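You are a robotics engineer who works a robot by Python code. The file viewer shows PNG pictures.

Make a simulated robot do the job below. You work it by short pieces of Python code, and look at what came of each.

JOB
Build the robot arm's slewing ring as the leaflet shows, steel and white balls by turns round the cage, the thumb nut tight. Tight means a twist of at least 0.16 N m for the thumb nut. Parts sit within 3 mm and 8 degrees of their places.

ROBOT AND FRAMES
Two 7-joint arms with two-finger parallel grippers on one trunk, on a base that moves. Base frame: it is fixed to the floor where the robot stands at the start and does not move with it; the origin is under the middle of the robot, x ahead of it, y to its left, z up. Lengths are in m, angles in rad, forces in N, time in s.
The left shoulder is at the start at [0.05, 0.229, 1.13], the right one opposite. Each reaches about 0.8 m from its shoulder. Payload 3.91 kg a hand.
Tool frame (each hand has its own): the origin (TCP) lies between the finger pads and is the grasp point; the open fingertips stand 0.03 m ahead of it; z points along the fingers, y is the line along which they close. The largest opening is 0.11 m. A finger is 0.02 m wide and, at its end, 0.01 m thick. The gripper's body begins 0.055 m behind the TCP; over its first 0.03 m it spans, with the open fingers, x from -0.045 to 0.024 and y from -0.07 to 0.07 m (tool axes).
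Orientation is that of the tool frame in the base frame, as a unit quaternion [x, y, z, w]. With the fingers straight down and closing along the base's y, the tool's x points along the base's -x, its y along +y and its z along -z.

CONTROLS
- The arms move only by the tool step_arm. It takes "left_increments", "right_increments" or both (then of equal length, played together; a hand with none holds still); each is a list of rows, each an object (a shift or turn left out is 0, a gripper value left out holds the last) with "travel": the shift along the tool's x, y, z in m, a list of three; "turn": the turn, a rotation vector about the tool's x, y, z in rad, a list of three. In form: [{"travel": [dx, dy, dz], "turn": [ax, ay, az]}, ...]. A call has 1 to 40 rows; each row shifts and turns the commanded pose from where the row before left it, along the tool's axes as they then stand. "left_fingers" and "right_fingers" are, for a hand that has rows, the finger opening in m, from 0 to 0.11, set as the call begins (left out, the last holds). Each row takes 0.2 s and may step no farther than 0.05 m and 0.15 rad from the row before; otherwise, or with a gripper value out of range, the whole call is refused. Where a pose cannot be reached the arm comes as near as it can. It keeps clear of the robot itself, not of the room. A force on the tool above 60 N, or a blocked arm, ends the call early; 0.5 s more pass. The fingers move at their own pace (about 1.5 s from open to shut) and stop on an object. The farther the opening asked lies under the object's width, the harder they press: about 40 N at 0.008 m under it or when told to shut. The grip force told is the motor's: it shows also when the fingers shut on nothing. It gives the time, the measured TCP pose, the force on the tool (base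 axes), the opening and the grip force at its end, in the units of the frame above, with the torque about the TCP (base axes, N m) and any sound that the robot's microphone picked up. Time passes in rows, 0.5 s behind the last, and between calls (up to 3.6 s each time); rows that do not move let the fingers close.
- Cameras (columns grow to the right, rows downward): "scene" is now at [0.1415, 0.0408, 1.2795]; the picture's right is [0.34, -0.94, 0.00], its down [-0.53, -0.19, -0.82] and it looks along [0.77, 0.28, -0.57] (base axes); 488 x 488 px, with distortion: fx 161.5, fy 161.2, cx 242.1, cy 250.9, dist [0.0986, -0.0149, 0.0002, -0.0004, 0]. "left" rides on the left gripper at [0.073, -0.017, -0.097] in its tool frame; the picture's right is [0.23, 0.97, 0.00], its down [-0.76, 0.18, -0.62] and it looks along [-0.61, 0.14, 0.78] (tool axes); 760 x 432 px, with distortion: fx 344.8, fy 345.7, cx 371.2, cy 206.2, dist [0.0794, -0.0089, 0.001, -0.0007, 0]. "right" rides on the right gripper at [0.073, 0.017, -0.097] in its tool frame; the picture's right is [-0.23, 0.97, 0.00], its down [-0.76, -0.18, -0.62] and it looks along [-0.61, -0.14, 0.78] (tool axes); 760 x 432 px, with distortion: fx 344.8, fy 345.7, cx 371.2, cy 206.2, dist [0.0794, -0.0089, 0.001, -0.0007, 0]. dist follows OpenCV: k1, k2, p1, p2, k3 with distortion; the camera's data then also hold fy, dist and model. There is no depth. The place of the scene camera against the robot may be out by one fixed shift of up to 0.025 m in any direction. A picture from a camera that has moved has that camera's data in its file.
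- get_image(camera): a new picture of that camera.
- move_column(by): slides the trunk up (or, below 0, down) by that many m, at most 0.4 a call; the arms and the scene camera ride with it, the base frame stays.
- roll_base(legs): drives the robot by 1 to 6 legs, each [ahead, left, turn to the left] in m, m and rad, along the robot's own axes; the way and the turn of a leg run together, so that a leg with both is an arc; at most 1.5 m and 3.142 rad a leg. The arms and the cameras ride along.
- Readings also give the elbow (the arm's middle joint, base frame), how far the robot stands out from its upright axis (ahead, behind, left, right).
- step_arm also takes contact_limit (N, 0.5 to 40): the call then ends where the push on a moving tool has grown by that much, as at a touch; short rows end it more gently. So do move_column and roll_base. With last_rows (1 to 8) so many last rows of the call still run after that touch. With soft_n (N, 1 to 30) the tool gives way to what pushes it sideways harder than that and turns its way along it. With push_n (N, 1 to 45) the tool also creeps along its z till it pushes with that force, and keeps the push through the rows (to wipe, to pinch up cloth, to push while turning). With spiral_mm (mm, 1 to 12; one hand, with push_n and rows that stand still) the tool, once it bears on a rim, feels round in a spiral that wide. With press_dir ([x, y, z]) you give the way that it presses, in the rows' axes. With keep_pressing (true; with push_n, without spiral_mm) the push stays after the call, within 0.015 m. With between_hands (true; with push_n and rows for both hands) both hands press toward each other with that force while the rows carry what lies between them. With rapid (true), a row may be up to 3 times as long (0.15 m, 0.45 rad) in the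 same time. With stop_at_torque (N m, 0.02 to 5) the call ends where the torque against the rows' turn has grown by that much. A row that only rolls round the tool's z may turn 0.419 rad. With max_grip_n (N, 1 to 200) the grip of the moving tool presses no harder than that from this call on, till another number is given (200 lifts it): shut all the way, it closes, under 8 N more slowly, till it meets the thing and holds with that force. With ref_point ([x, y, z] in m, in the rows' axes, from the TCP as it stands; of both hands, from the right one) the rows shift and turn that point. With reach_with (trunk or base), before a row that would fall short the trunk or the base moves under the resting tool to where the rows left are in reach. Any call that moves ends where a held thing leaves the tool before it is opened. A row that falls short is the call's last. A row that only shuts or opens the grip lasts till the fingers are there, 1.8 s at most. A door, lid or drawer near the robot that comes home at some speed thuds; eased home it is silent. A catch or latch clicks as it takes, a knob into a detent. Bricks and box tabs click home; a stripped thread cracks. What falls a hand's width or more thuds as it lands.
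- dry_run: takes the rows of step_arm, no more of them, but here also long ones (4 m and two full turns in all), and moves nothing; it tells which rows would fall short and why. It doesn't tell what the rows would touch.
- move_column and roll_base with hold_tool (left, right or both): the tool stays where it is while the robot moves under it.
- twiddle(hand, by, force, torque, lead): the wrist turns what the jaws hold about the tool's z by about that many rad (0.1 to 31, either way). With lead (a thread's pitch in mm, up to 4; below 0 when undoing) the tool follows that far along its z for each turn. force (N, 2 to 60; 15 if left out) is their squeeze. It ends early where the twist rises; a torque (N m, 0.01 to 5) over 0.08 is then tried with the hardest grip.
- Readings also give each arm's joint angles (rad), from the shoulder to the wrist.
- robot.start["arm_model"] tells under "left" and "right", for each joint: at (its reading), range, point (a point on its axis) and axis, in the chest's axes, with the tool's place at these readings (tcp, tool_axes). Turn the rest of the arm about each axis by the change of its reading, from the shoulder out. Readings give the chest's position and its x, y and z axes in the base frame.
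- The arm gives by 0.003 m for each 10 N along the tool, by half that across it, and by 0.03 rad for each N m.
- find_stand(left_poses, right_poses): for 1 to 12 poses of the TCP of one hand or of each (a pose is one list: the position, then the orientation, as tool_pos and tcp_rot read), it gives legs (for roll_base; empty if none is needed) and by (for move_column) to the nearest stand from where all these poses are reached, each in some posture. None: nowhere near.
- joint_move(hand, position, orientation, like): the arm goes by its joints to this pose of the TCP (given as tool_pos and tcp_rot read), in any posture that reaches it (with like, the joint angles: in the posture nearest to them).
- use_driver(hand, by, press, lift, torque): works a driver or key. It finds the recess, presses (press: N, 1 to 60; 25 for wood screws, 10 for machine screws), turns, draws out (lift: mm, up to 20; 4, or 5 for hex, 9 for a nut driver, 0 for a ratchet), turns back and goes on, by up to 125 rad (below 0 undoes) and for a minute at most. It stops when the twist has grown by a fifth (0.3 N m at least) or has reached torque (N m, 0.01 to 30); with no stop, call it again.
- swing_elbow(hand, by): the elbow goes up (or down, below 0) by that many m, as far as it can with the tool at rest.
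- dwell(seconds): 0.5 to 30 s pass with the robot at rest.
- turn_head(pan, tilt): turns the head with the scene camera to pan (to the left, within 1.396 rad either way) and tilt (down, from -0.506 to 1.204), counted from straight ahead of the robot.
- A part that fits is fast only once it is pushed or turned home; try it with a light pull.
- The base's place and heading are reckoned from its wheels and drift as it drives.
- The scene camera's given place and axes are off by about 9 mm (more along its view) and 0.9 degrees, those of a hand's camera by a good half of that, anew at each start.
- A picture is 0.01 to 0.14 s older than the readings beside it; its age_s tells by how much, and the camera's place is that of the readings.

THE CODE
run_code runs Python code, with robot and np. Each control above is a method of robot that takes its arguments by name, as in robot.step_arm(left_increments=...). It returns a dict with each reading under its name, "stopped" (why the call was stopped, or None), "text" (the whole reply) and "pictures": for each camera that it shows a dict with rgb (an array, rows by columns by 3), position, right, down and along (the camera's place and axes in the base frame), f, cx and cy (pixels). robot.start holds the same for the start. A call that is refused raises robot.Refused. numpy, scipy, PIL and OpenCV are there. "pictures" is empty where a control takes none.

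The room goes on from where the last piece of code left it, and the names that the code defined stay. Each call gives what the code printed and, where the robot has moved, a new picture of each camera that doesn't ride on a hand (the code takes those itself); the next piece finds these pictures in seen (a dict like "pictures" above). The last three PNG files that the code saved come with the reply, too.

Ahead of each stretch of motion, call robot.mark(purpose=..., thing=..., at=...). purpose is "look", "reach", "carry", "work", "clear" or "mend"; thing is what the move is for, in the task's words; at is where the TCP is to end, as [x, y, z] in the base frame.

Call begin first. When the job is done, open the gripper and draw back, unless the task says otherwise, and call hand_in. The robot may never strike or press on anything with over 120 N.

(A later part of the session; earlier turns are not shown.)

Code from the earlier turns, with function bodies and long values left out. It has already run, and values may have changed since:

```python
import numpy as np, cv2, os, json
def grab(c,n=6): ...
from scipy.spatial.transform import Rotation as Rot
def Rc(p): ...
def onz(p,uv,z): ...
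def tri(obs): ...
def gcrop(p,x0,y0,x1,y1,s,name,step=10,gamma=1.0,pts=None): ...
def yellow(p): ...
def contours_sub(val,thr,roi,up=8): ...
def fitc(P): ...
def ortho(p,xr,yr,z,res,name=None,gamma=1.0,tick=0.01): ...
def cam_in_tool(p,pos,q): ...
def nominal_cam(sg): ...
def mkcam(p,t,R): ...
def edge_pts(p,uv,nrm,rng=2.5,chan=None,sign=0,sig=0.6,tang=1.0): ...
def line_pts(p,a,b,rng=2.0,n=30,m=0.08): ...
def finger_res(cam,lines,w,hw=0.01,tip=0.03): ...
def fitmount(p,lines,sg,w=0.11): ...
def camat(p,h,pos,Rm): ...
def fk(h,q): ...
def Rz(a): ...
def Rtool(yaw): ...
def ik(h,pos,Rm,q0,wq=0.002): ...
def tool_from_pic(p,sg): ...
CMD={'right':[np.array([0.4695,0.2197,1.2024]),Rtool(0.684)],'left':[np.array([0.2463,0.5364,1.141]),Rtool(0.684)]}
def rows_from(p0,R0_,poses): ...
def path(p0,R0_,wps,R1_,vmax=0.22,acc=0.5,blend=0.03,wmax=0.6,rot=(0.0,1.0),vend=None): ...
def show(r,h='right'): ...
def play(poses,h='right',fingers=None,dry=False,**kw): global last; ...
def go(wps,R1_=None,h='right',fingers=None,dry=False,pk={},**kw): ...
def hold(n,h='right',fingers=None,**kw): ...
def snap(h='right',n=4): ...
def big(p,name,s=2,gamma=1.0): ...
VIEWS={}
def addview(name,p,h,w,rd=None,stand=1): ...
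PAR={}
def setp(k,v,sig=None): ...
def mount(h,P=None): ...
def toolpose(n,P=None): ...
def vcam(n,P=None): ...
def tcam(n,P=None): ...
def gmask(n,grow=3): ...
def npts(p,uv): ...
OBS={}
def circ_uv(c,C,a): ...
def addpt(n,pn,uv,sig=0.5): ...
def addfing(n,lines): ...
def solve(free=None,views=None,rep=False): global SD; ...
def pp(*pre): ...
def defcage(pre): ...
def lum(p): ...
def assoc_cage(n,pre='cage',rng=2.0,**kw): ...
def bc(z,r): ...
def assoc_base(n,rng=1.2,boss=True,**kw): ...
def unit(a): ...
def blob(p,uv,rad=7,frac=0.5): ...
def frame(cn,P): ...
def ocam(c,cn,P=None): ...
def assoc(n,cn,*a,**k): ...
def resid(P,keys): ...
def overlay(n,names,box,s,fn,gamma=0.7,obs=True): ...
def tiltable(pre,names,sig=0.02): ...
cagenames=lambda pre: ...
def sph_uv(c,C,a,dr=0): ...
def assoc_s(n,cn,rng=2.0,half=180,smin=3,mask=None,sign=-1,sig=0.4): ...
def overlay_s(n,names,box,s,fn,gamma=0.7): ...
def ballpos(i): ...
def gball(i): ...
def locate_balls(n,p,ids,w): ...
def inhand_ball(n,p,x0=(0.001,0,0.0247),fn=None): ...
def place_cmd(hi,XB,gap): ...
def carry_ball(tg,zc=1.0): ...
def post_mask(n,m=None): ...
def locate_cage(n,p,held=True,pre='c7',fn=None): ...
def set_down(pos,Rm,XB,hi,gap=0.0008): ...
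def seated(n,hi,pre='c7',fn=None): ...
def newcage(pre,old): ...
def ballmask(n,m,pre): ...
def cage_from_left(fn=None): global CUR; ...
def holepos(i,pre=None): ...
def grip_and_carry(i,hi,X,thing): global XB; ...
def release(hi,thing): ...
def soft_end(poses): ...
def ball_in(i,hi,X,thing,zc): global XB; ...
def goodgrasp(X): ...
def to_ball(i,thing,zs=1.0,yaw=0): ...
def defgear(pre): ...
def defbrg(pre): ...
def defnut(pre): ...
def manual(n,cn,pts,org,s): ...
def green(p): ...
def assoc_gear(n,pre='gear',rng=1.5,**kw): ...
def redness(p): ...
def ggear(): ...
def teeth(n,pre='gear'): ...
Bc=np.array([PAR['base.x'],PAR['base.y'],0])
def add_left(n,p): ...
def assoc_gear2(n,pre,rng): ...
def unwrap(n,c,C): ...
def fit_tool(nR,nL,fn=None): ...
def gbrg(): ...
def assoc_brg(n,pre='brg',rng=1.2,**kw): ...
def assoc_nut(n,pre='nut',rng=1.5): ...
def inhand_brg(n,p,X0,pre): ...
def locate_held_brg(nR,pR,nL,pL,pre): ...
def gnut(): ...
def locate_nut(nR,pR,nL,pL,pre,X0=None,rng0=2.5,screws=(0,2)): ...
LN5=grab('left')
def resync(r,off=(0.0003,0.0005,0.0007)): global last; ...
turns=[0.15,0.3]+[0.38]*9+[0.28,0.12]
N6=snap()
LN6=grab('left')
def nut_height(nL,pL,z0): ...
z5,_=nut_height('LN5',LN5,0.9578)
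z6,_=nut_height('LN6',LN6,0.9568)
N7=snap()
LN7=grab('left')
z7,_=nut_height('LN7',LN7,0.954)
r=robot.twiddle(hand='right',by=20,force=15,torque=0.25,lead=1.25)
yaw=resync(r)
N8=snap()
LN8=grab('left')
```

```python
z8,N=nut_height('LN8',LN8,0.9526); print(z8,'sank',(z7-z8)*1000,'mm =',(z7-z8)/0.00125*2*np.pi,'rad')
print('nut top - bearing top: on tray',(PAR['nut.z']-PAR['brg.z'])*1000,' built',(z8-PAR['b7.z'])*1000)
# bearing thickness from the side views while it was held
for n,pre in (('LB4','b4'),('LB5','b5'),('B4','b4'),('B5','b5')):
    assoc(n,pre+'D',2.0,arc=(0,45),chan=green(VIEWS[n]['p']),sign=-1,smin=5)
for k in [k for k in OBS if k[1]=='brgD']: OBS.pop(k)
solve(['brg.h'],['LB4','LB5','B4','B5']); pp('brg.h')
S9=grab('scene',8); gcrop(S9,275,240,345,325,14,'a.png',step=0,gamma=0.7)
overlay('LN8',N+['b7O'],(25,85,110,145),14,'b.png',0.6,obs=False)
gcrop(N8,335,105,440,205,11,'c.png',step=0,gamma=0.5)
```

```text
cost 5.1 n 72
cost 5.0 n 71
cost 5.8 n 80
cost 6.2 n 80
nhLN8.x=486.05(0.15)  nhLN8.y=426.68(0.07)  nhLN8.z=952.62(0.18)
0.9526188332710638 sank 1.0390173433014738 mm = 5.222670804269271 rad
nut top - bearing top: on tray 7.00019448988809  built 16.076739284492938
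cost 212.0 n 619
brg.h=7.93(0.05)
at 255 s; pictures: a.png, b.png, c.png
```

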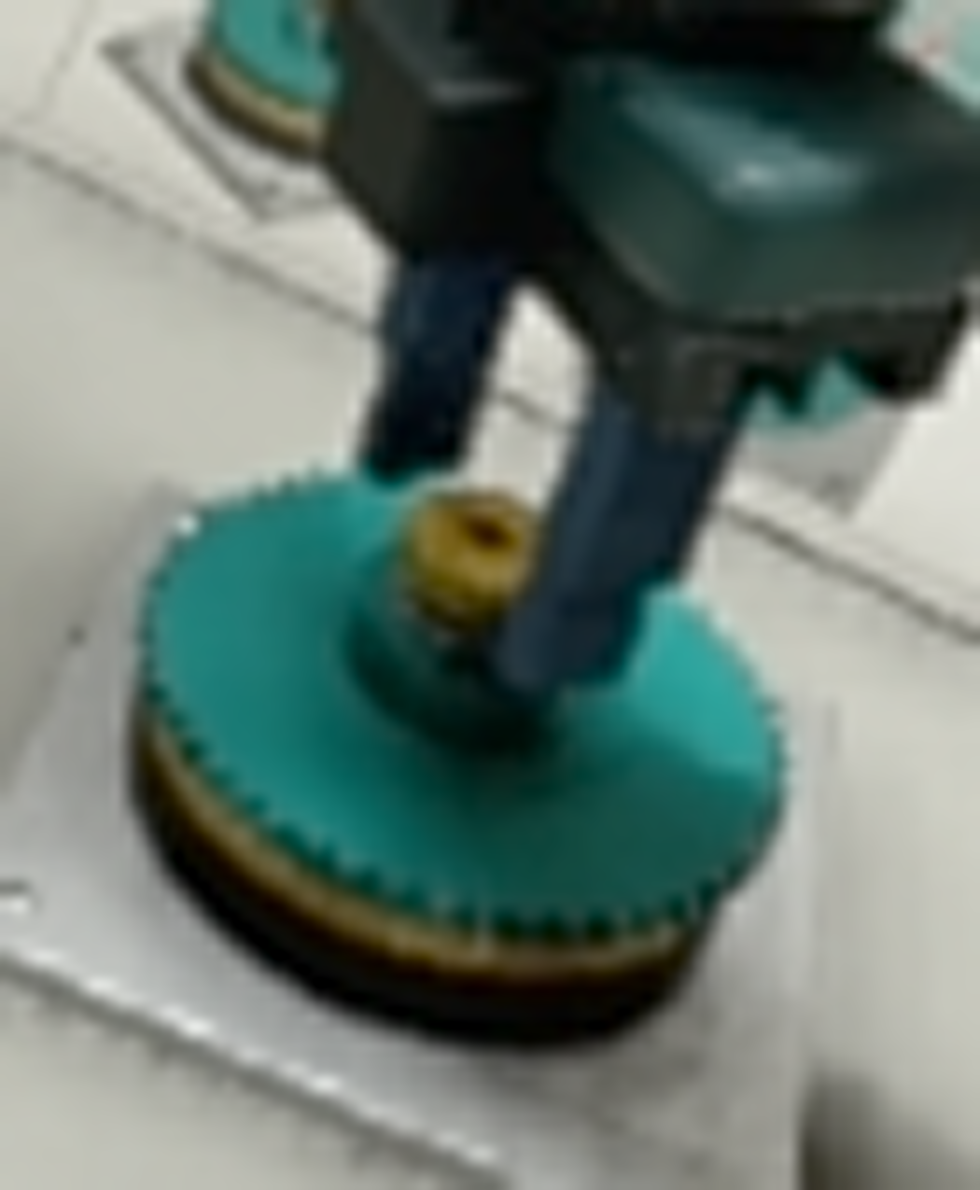

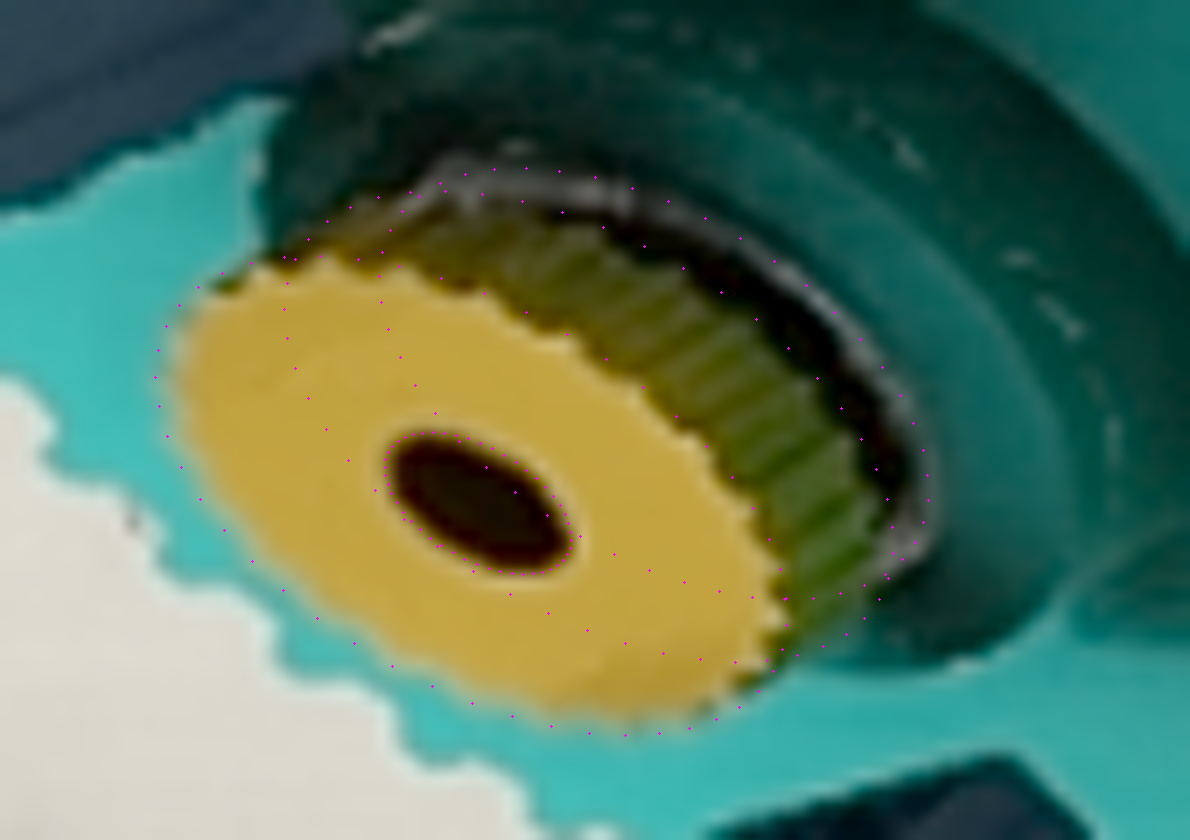

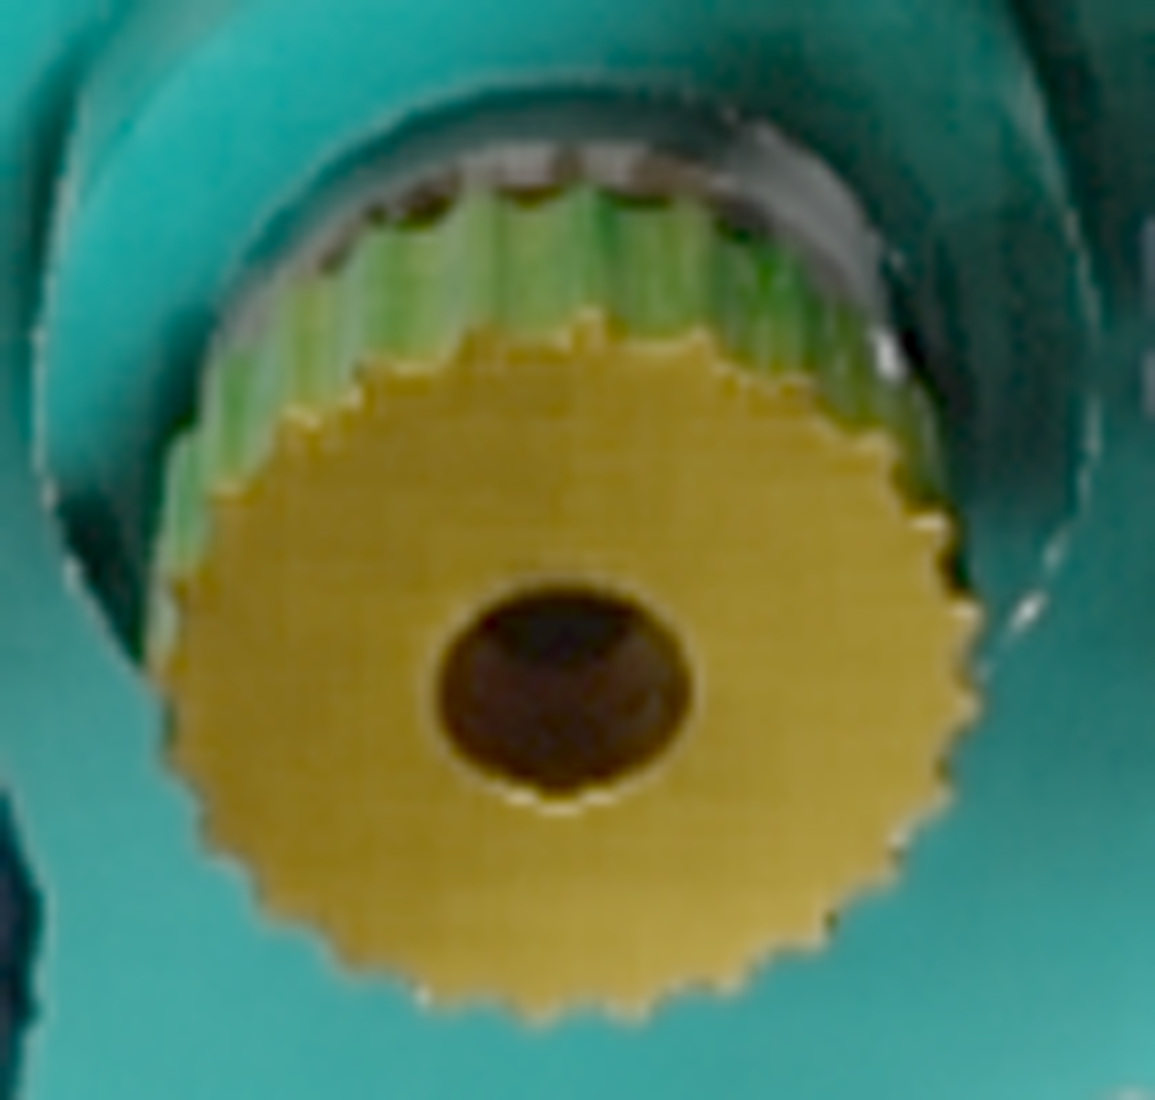

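```python
print(CMD['right'])
r=go([[0.485,0.427,1.02],[0.46,0.30,1.08]], R1_=None, fingers=0.08, dry=True)
print(r if not isinstance(r,dict) else r.get('text'))
p=robot.get_image(camera='left')['pictures']['left']
from PIL import Image
Image.fromarray(p['rgb']).save('l.png')
p2=robot.get_image(camera='right')['pictures']['right']
Image.fromarray(p2['rgb']).save('r.png')
p3=robot.get_image(camera='scene')['pictures']['scene']
Image.fromarray(p3['rgb']).resize((976,976),Image.LANCZOS).save('s.png')
```

```text
[array([0.4846, 0.4268, 0.9719]), array([[ 0.9309, -0.3654,  0.    ],
       [-0.3654, -0.9309,  0.    ],
       [ 0.    ,  0.    , -1.    ]])]
(wps, R1_=None, h='right', fingers=None, dry=False, pk={}, **kw)
7 every row is in reach
None
at 255 s; pictures: scene, l.png, r.png, s.png
```

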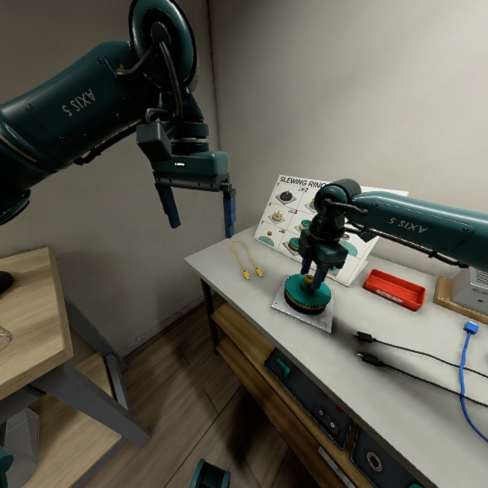

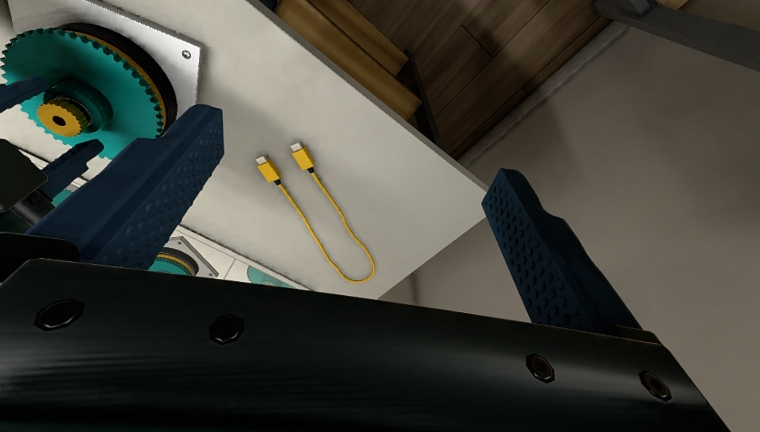

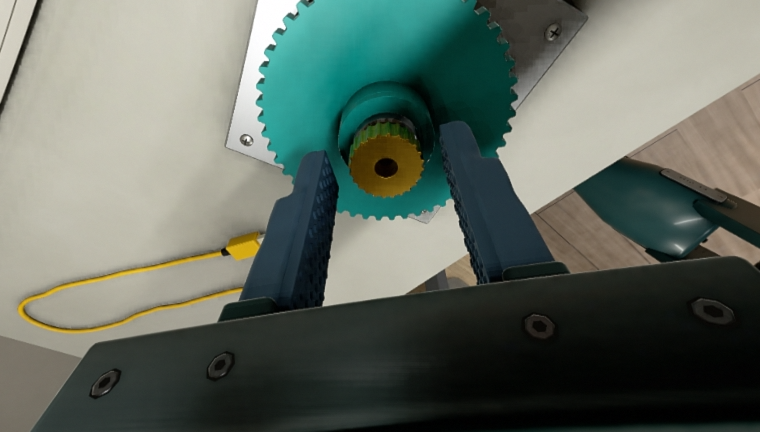

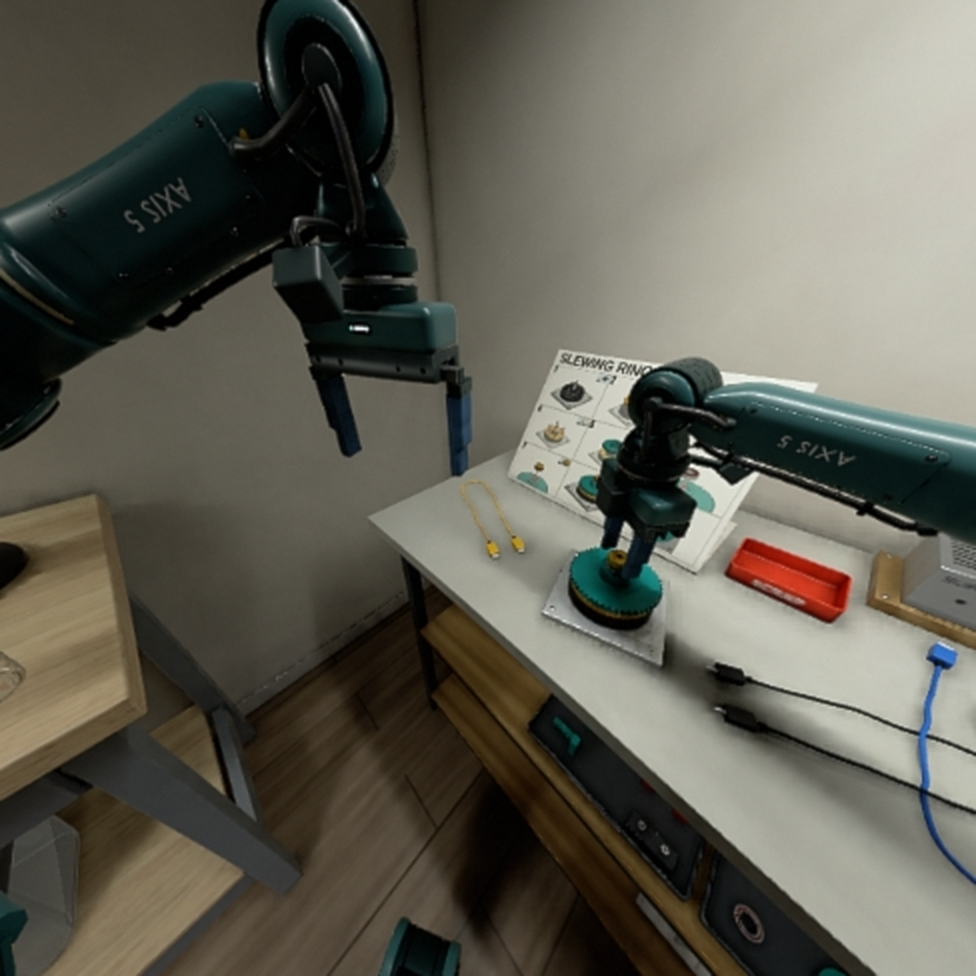

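```python
robot.mark(purpose='clear', thing='thumb nut', at=[0.46,0.30,1.08])
r=go([[0.485,0.427,1.02],[0.46,0.30,1.08]], R1_=None, fingers=0.08)
print(r['text'] if isinstance(r,dict) else r)
p=robot.get_image(camera='left')['pictures']['left']
Image.fromarray(p['rgb'][0:216,0:260]).resize((1040,864),Image.LANCZOS).save('l.png')
p2=robot.get_image(camera='right')['pictures']['right']
Image.fromarray(p2['rgb']).save('r.png')
p3=robot.get_image(camera='scene')['pictures']['scene']
Image.fromarray(p3['rgb'][160:360,230:450]).resize((1100,1000),Image.LANCZOS).save('s.png')
```

```text
t 256.5 stop None pos [0.4604 0.3    1.0804] d(mm) [0.4 0.  0.4] drot [ 0.003 -0.005  0.   ] F [0.6, -0.5, 0.3] T [-0.02, 0.02, 0.0] w 0.0801 gf 0.0
   q [1.822, 0.55, -1.435, 1.763, -1.309, 1.787, 2.314] elbow [0.5479, 0.0188, 1.2025] chest z 1.1311
   >> right joints allow a turn about the tool's z of: [0.698, -5.236]
time: 256.5
left_tool_pos: [0.2473, 0.5365, 1.1406]
left_tcp_rot: [-0.336, 0.942, 0.001, -0.001]
left_ft_force: [-0.4, 0.1, 0.1]
left_wrist_torque: [0.05, 0.01, -0.01]
left_grip_width: 0.1101
left_grip_force: 0.2
left_joint angles: [1.857, 0.829, -1.276, 1.805, -1.239, 2.004, -2.063]
left_elbow: [-0.0094, 0.6217, 1.196]
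right_tool_pos: [0.4604, 0.3, 1.0804]
right_tcp_rot: [0.983, -0.186, 0.002, -0.002]
right_ft_force: [0.6, -0.5, 0.3]
right_wrist_torque: [-0.02, 0.02, 0.0]
right_grip_width: 0.0801
right_grip_force: 0.0
right_joint angles: [1.822, 0.55, -1.435, 1.763, -1.309, 1.787, 2.314]
right_elbow: [0.5479, 0.0188, 1.2025]
right joints allow a turn about the tool's z of: [0.698, -5.236]
trunk travel left (down, up): [-0.351, 0.152]
robot x, y, heading: [0.0648, 0.1096, 0.688]
stands out: [0.485, 0.295, 0.513, 0.435]
chest position: [0.0678, 0.1111, 1.1311]
chest axes: [[0.7746, 0.6324, 0.0], [-0.6324, 0.7746, -0.0001], [-0.0001, 0.0, 1.0]]
head pan, tilt: [0.349, 0.602]
at 256 s; pictures: scene, l.png, r.png, s.png
```

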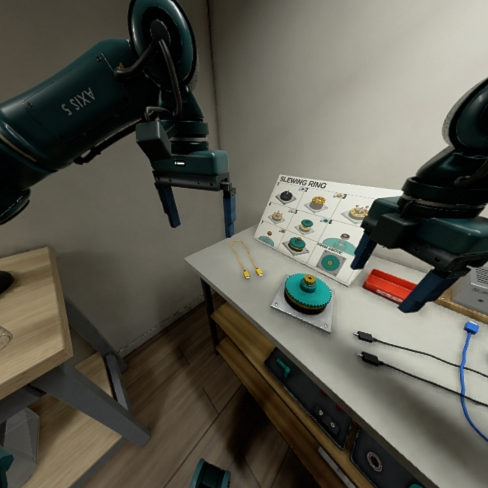

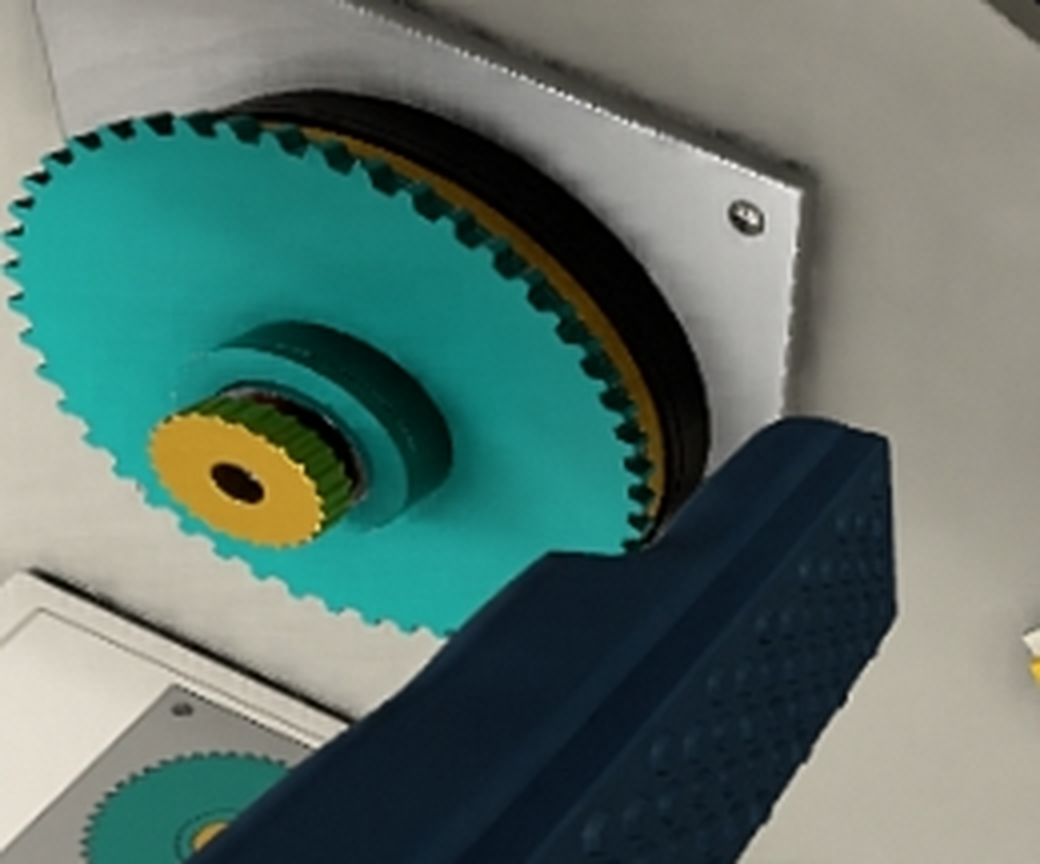

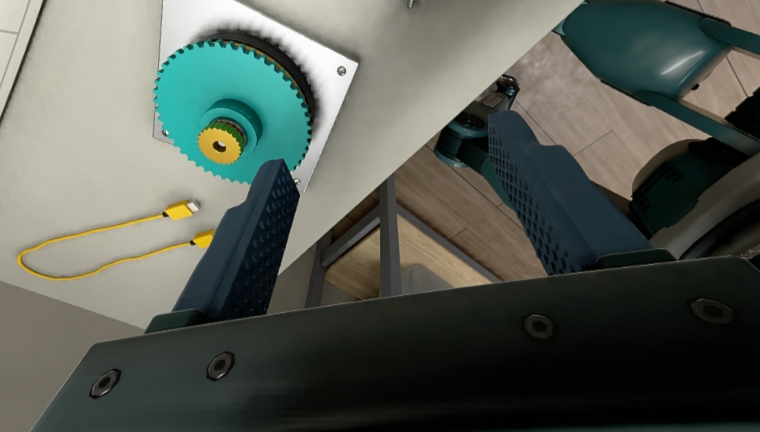

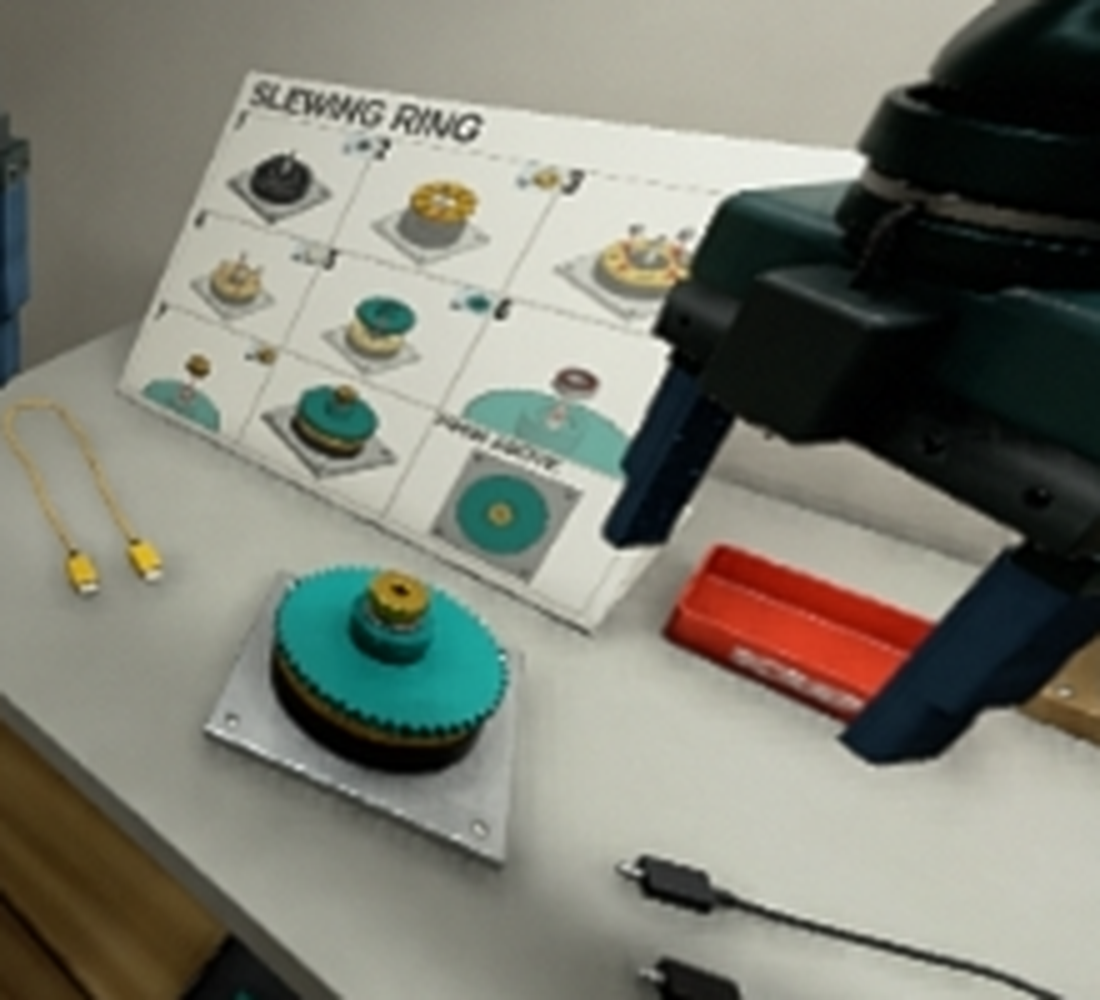

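```python
ims=[robot.get_image(camera='right')['pictures']['right']['rgb'].astype(float) for _ in range(4)]
m=np.mean(ims,0)
c=(255*(m[85:180,180:280]/255)**0.6).clip(0,255).astype('uint8')
Image.fromarray(c).resize((1000,950),Image.BICUBIC).save('r.png')
ims=[robot.get_image(camera='scene')['pictures']['scene']['rgb'].astype(float) for _ in range(4)]
m=np.mean(ims,0)
c=(255*(m[230:335,275:345]/255)**0.7).clip(0,255).astype('uint8')
Image.fromarray(c).resize((700,1050),Image.BICUBIC).save('s.png')
```

```text
at 256 s; pictures: r.png, s.png
```

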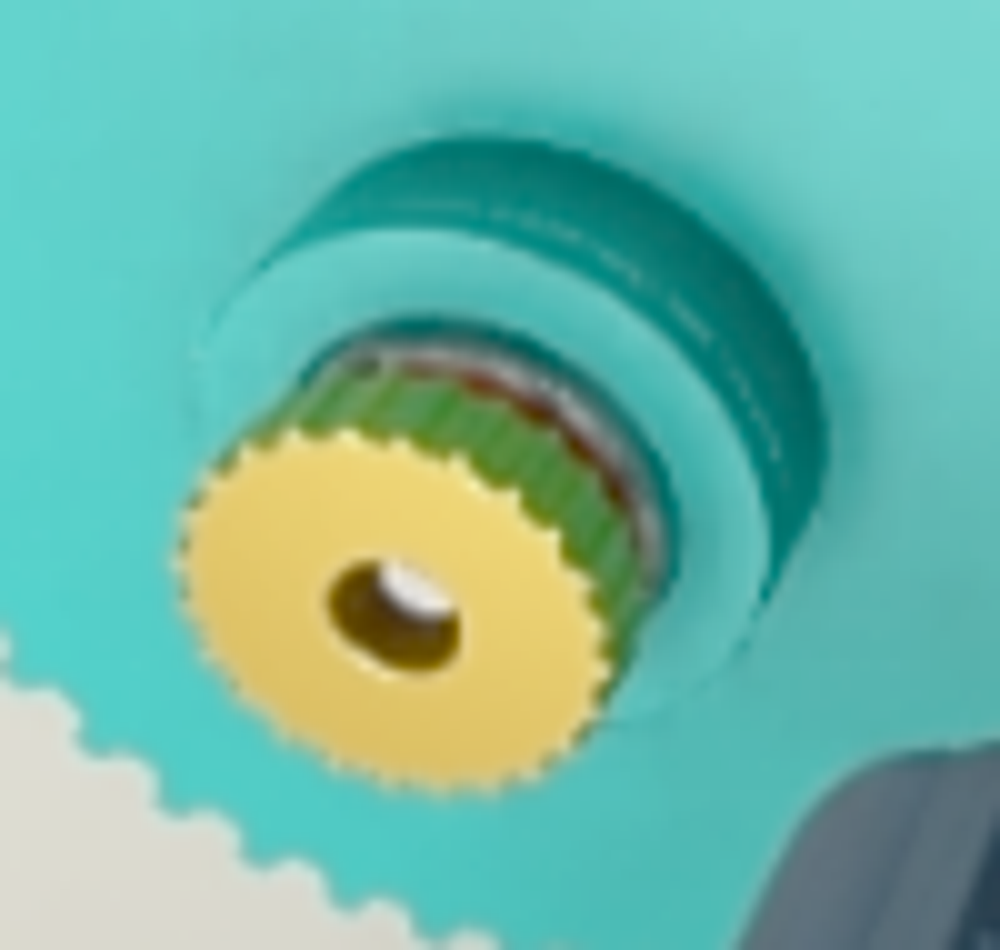

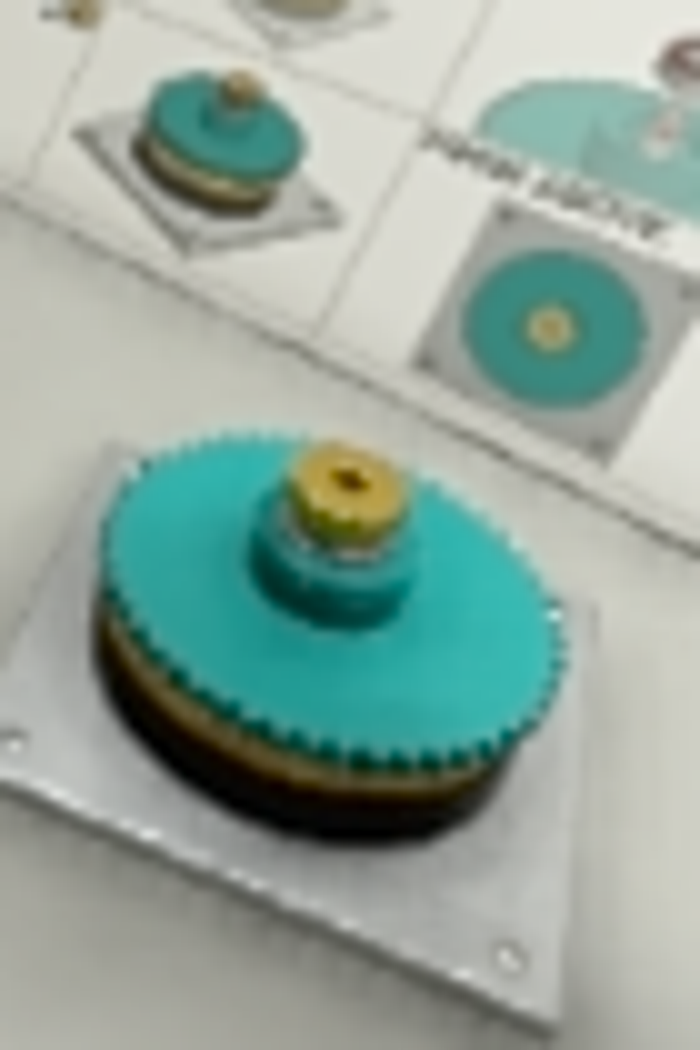

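Request:
hand_in()

```text
Handed in.
```

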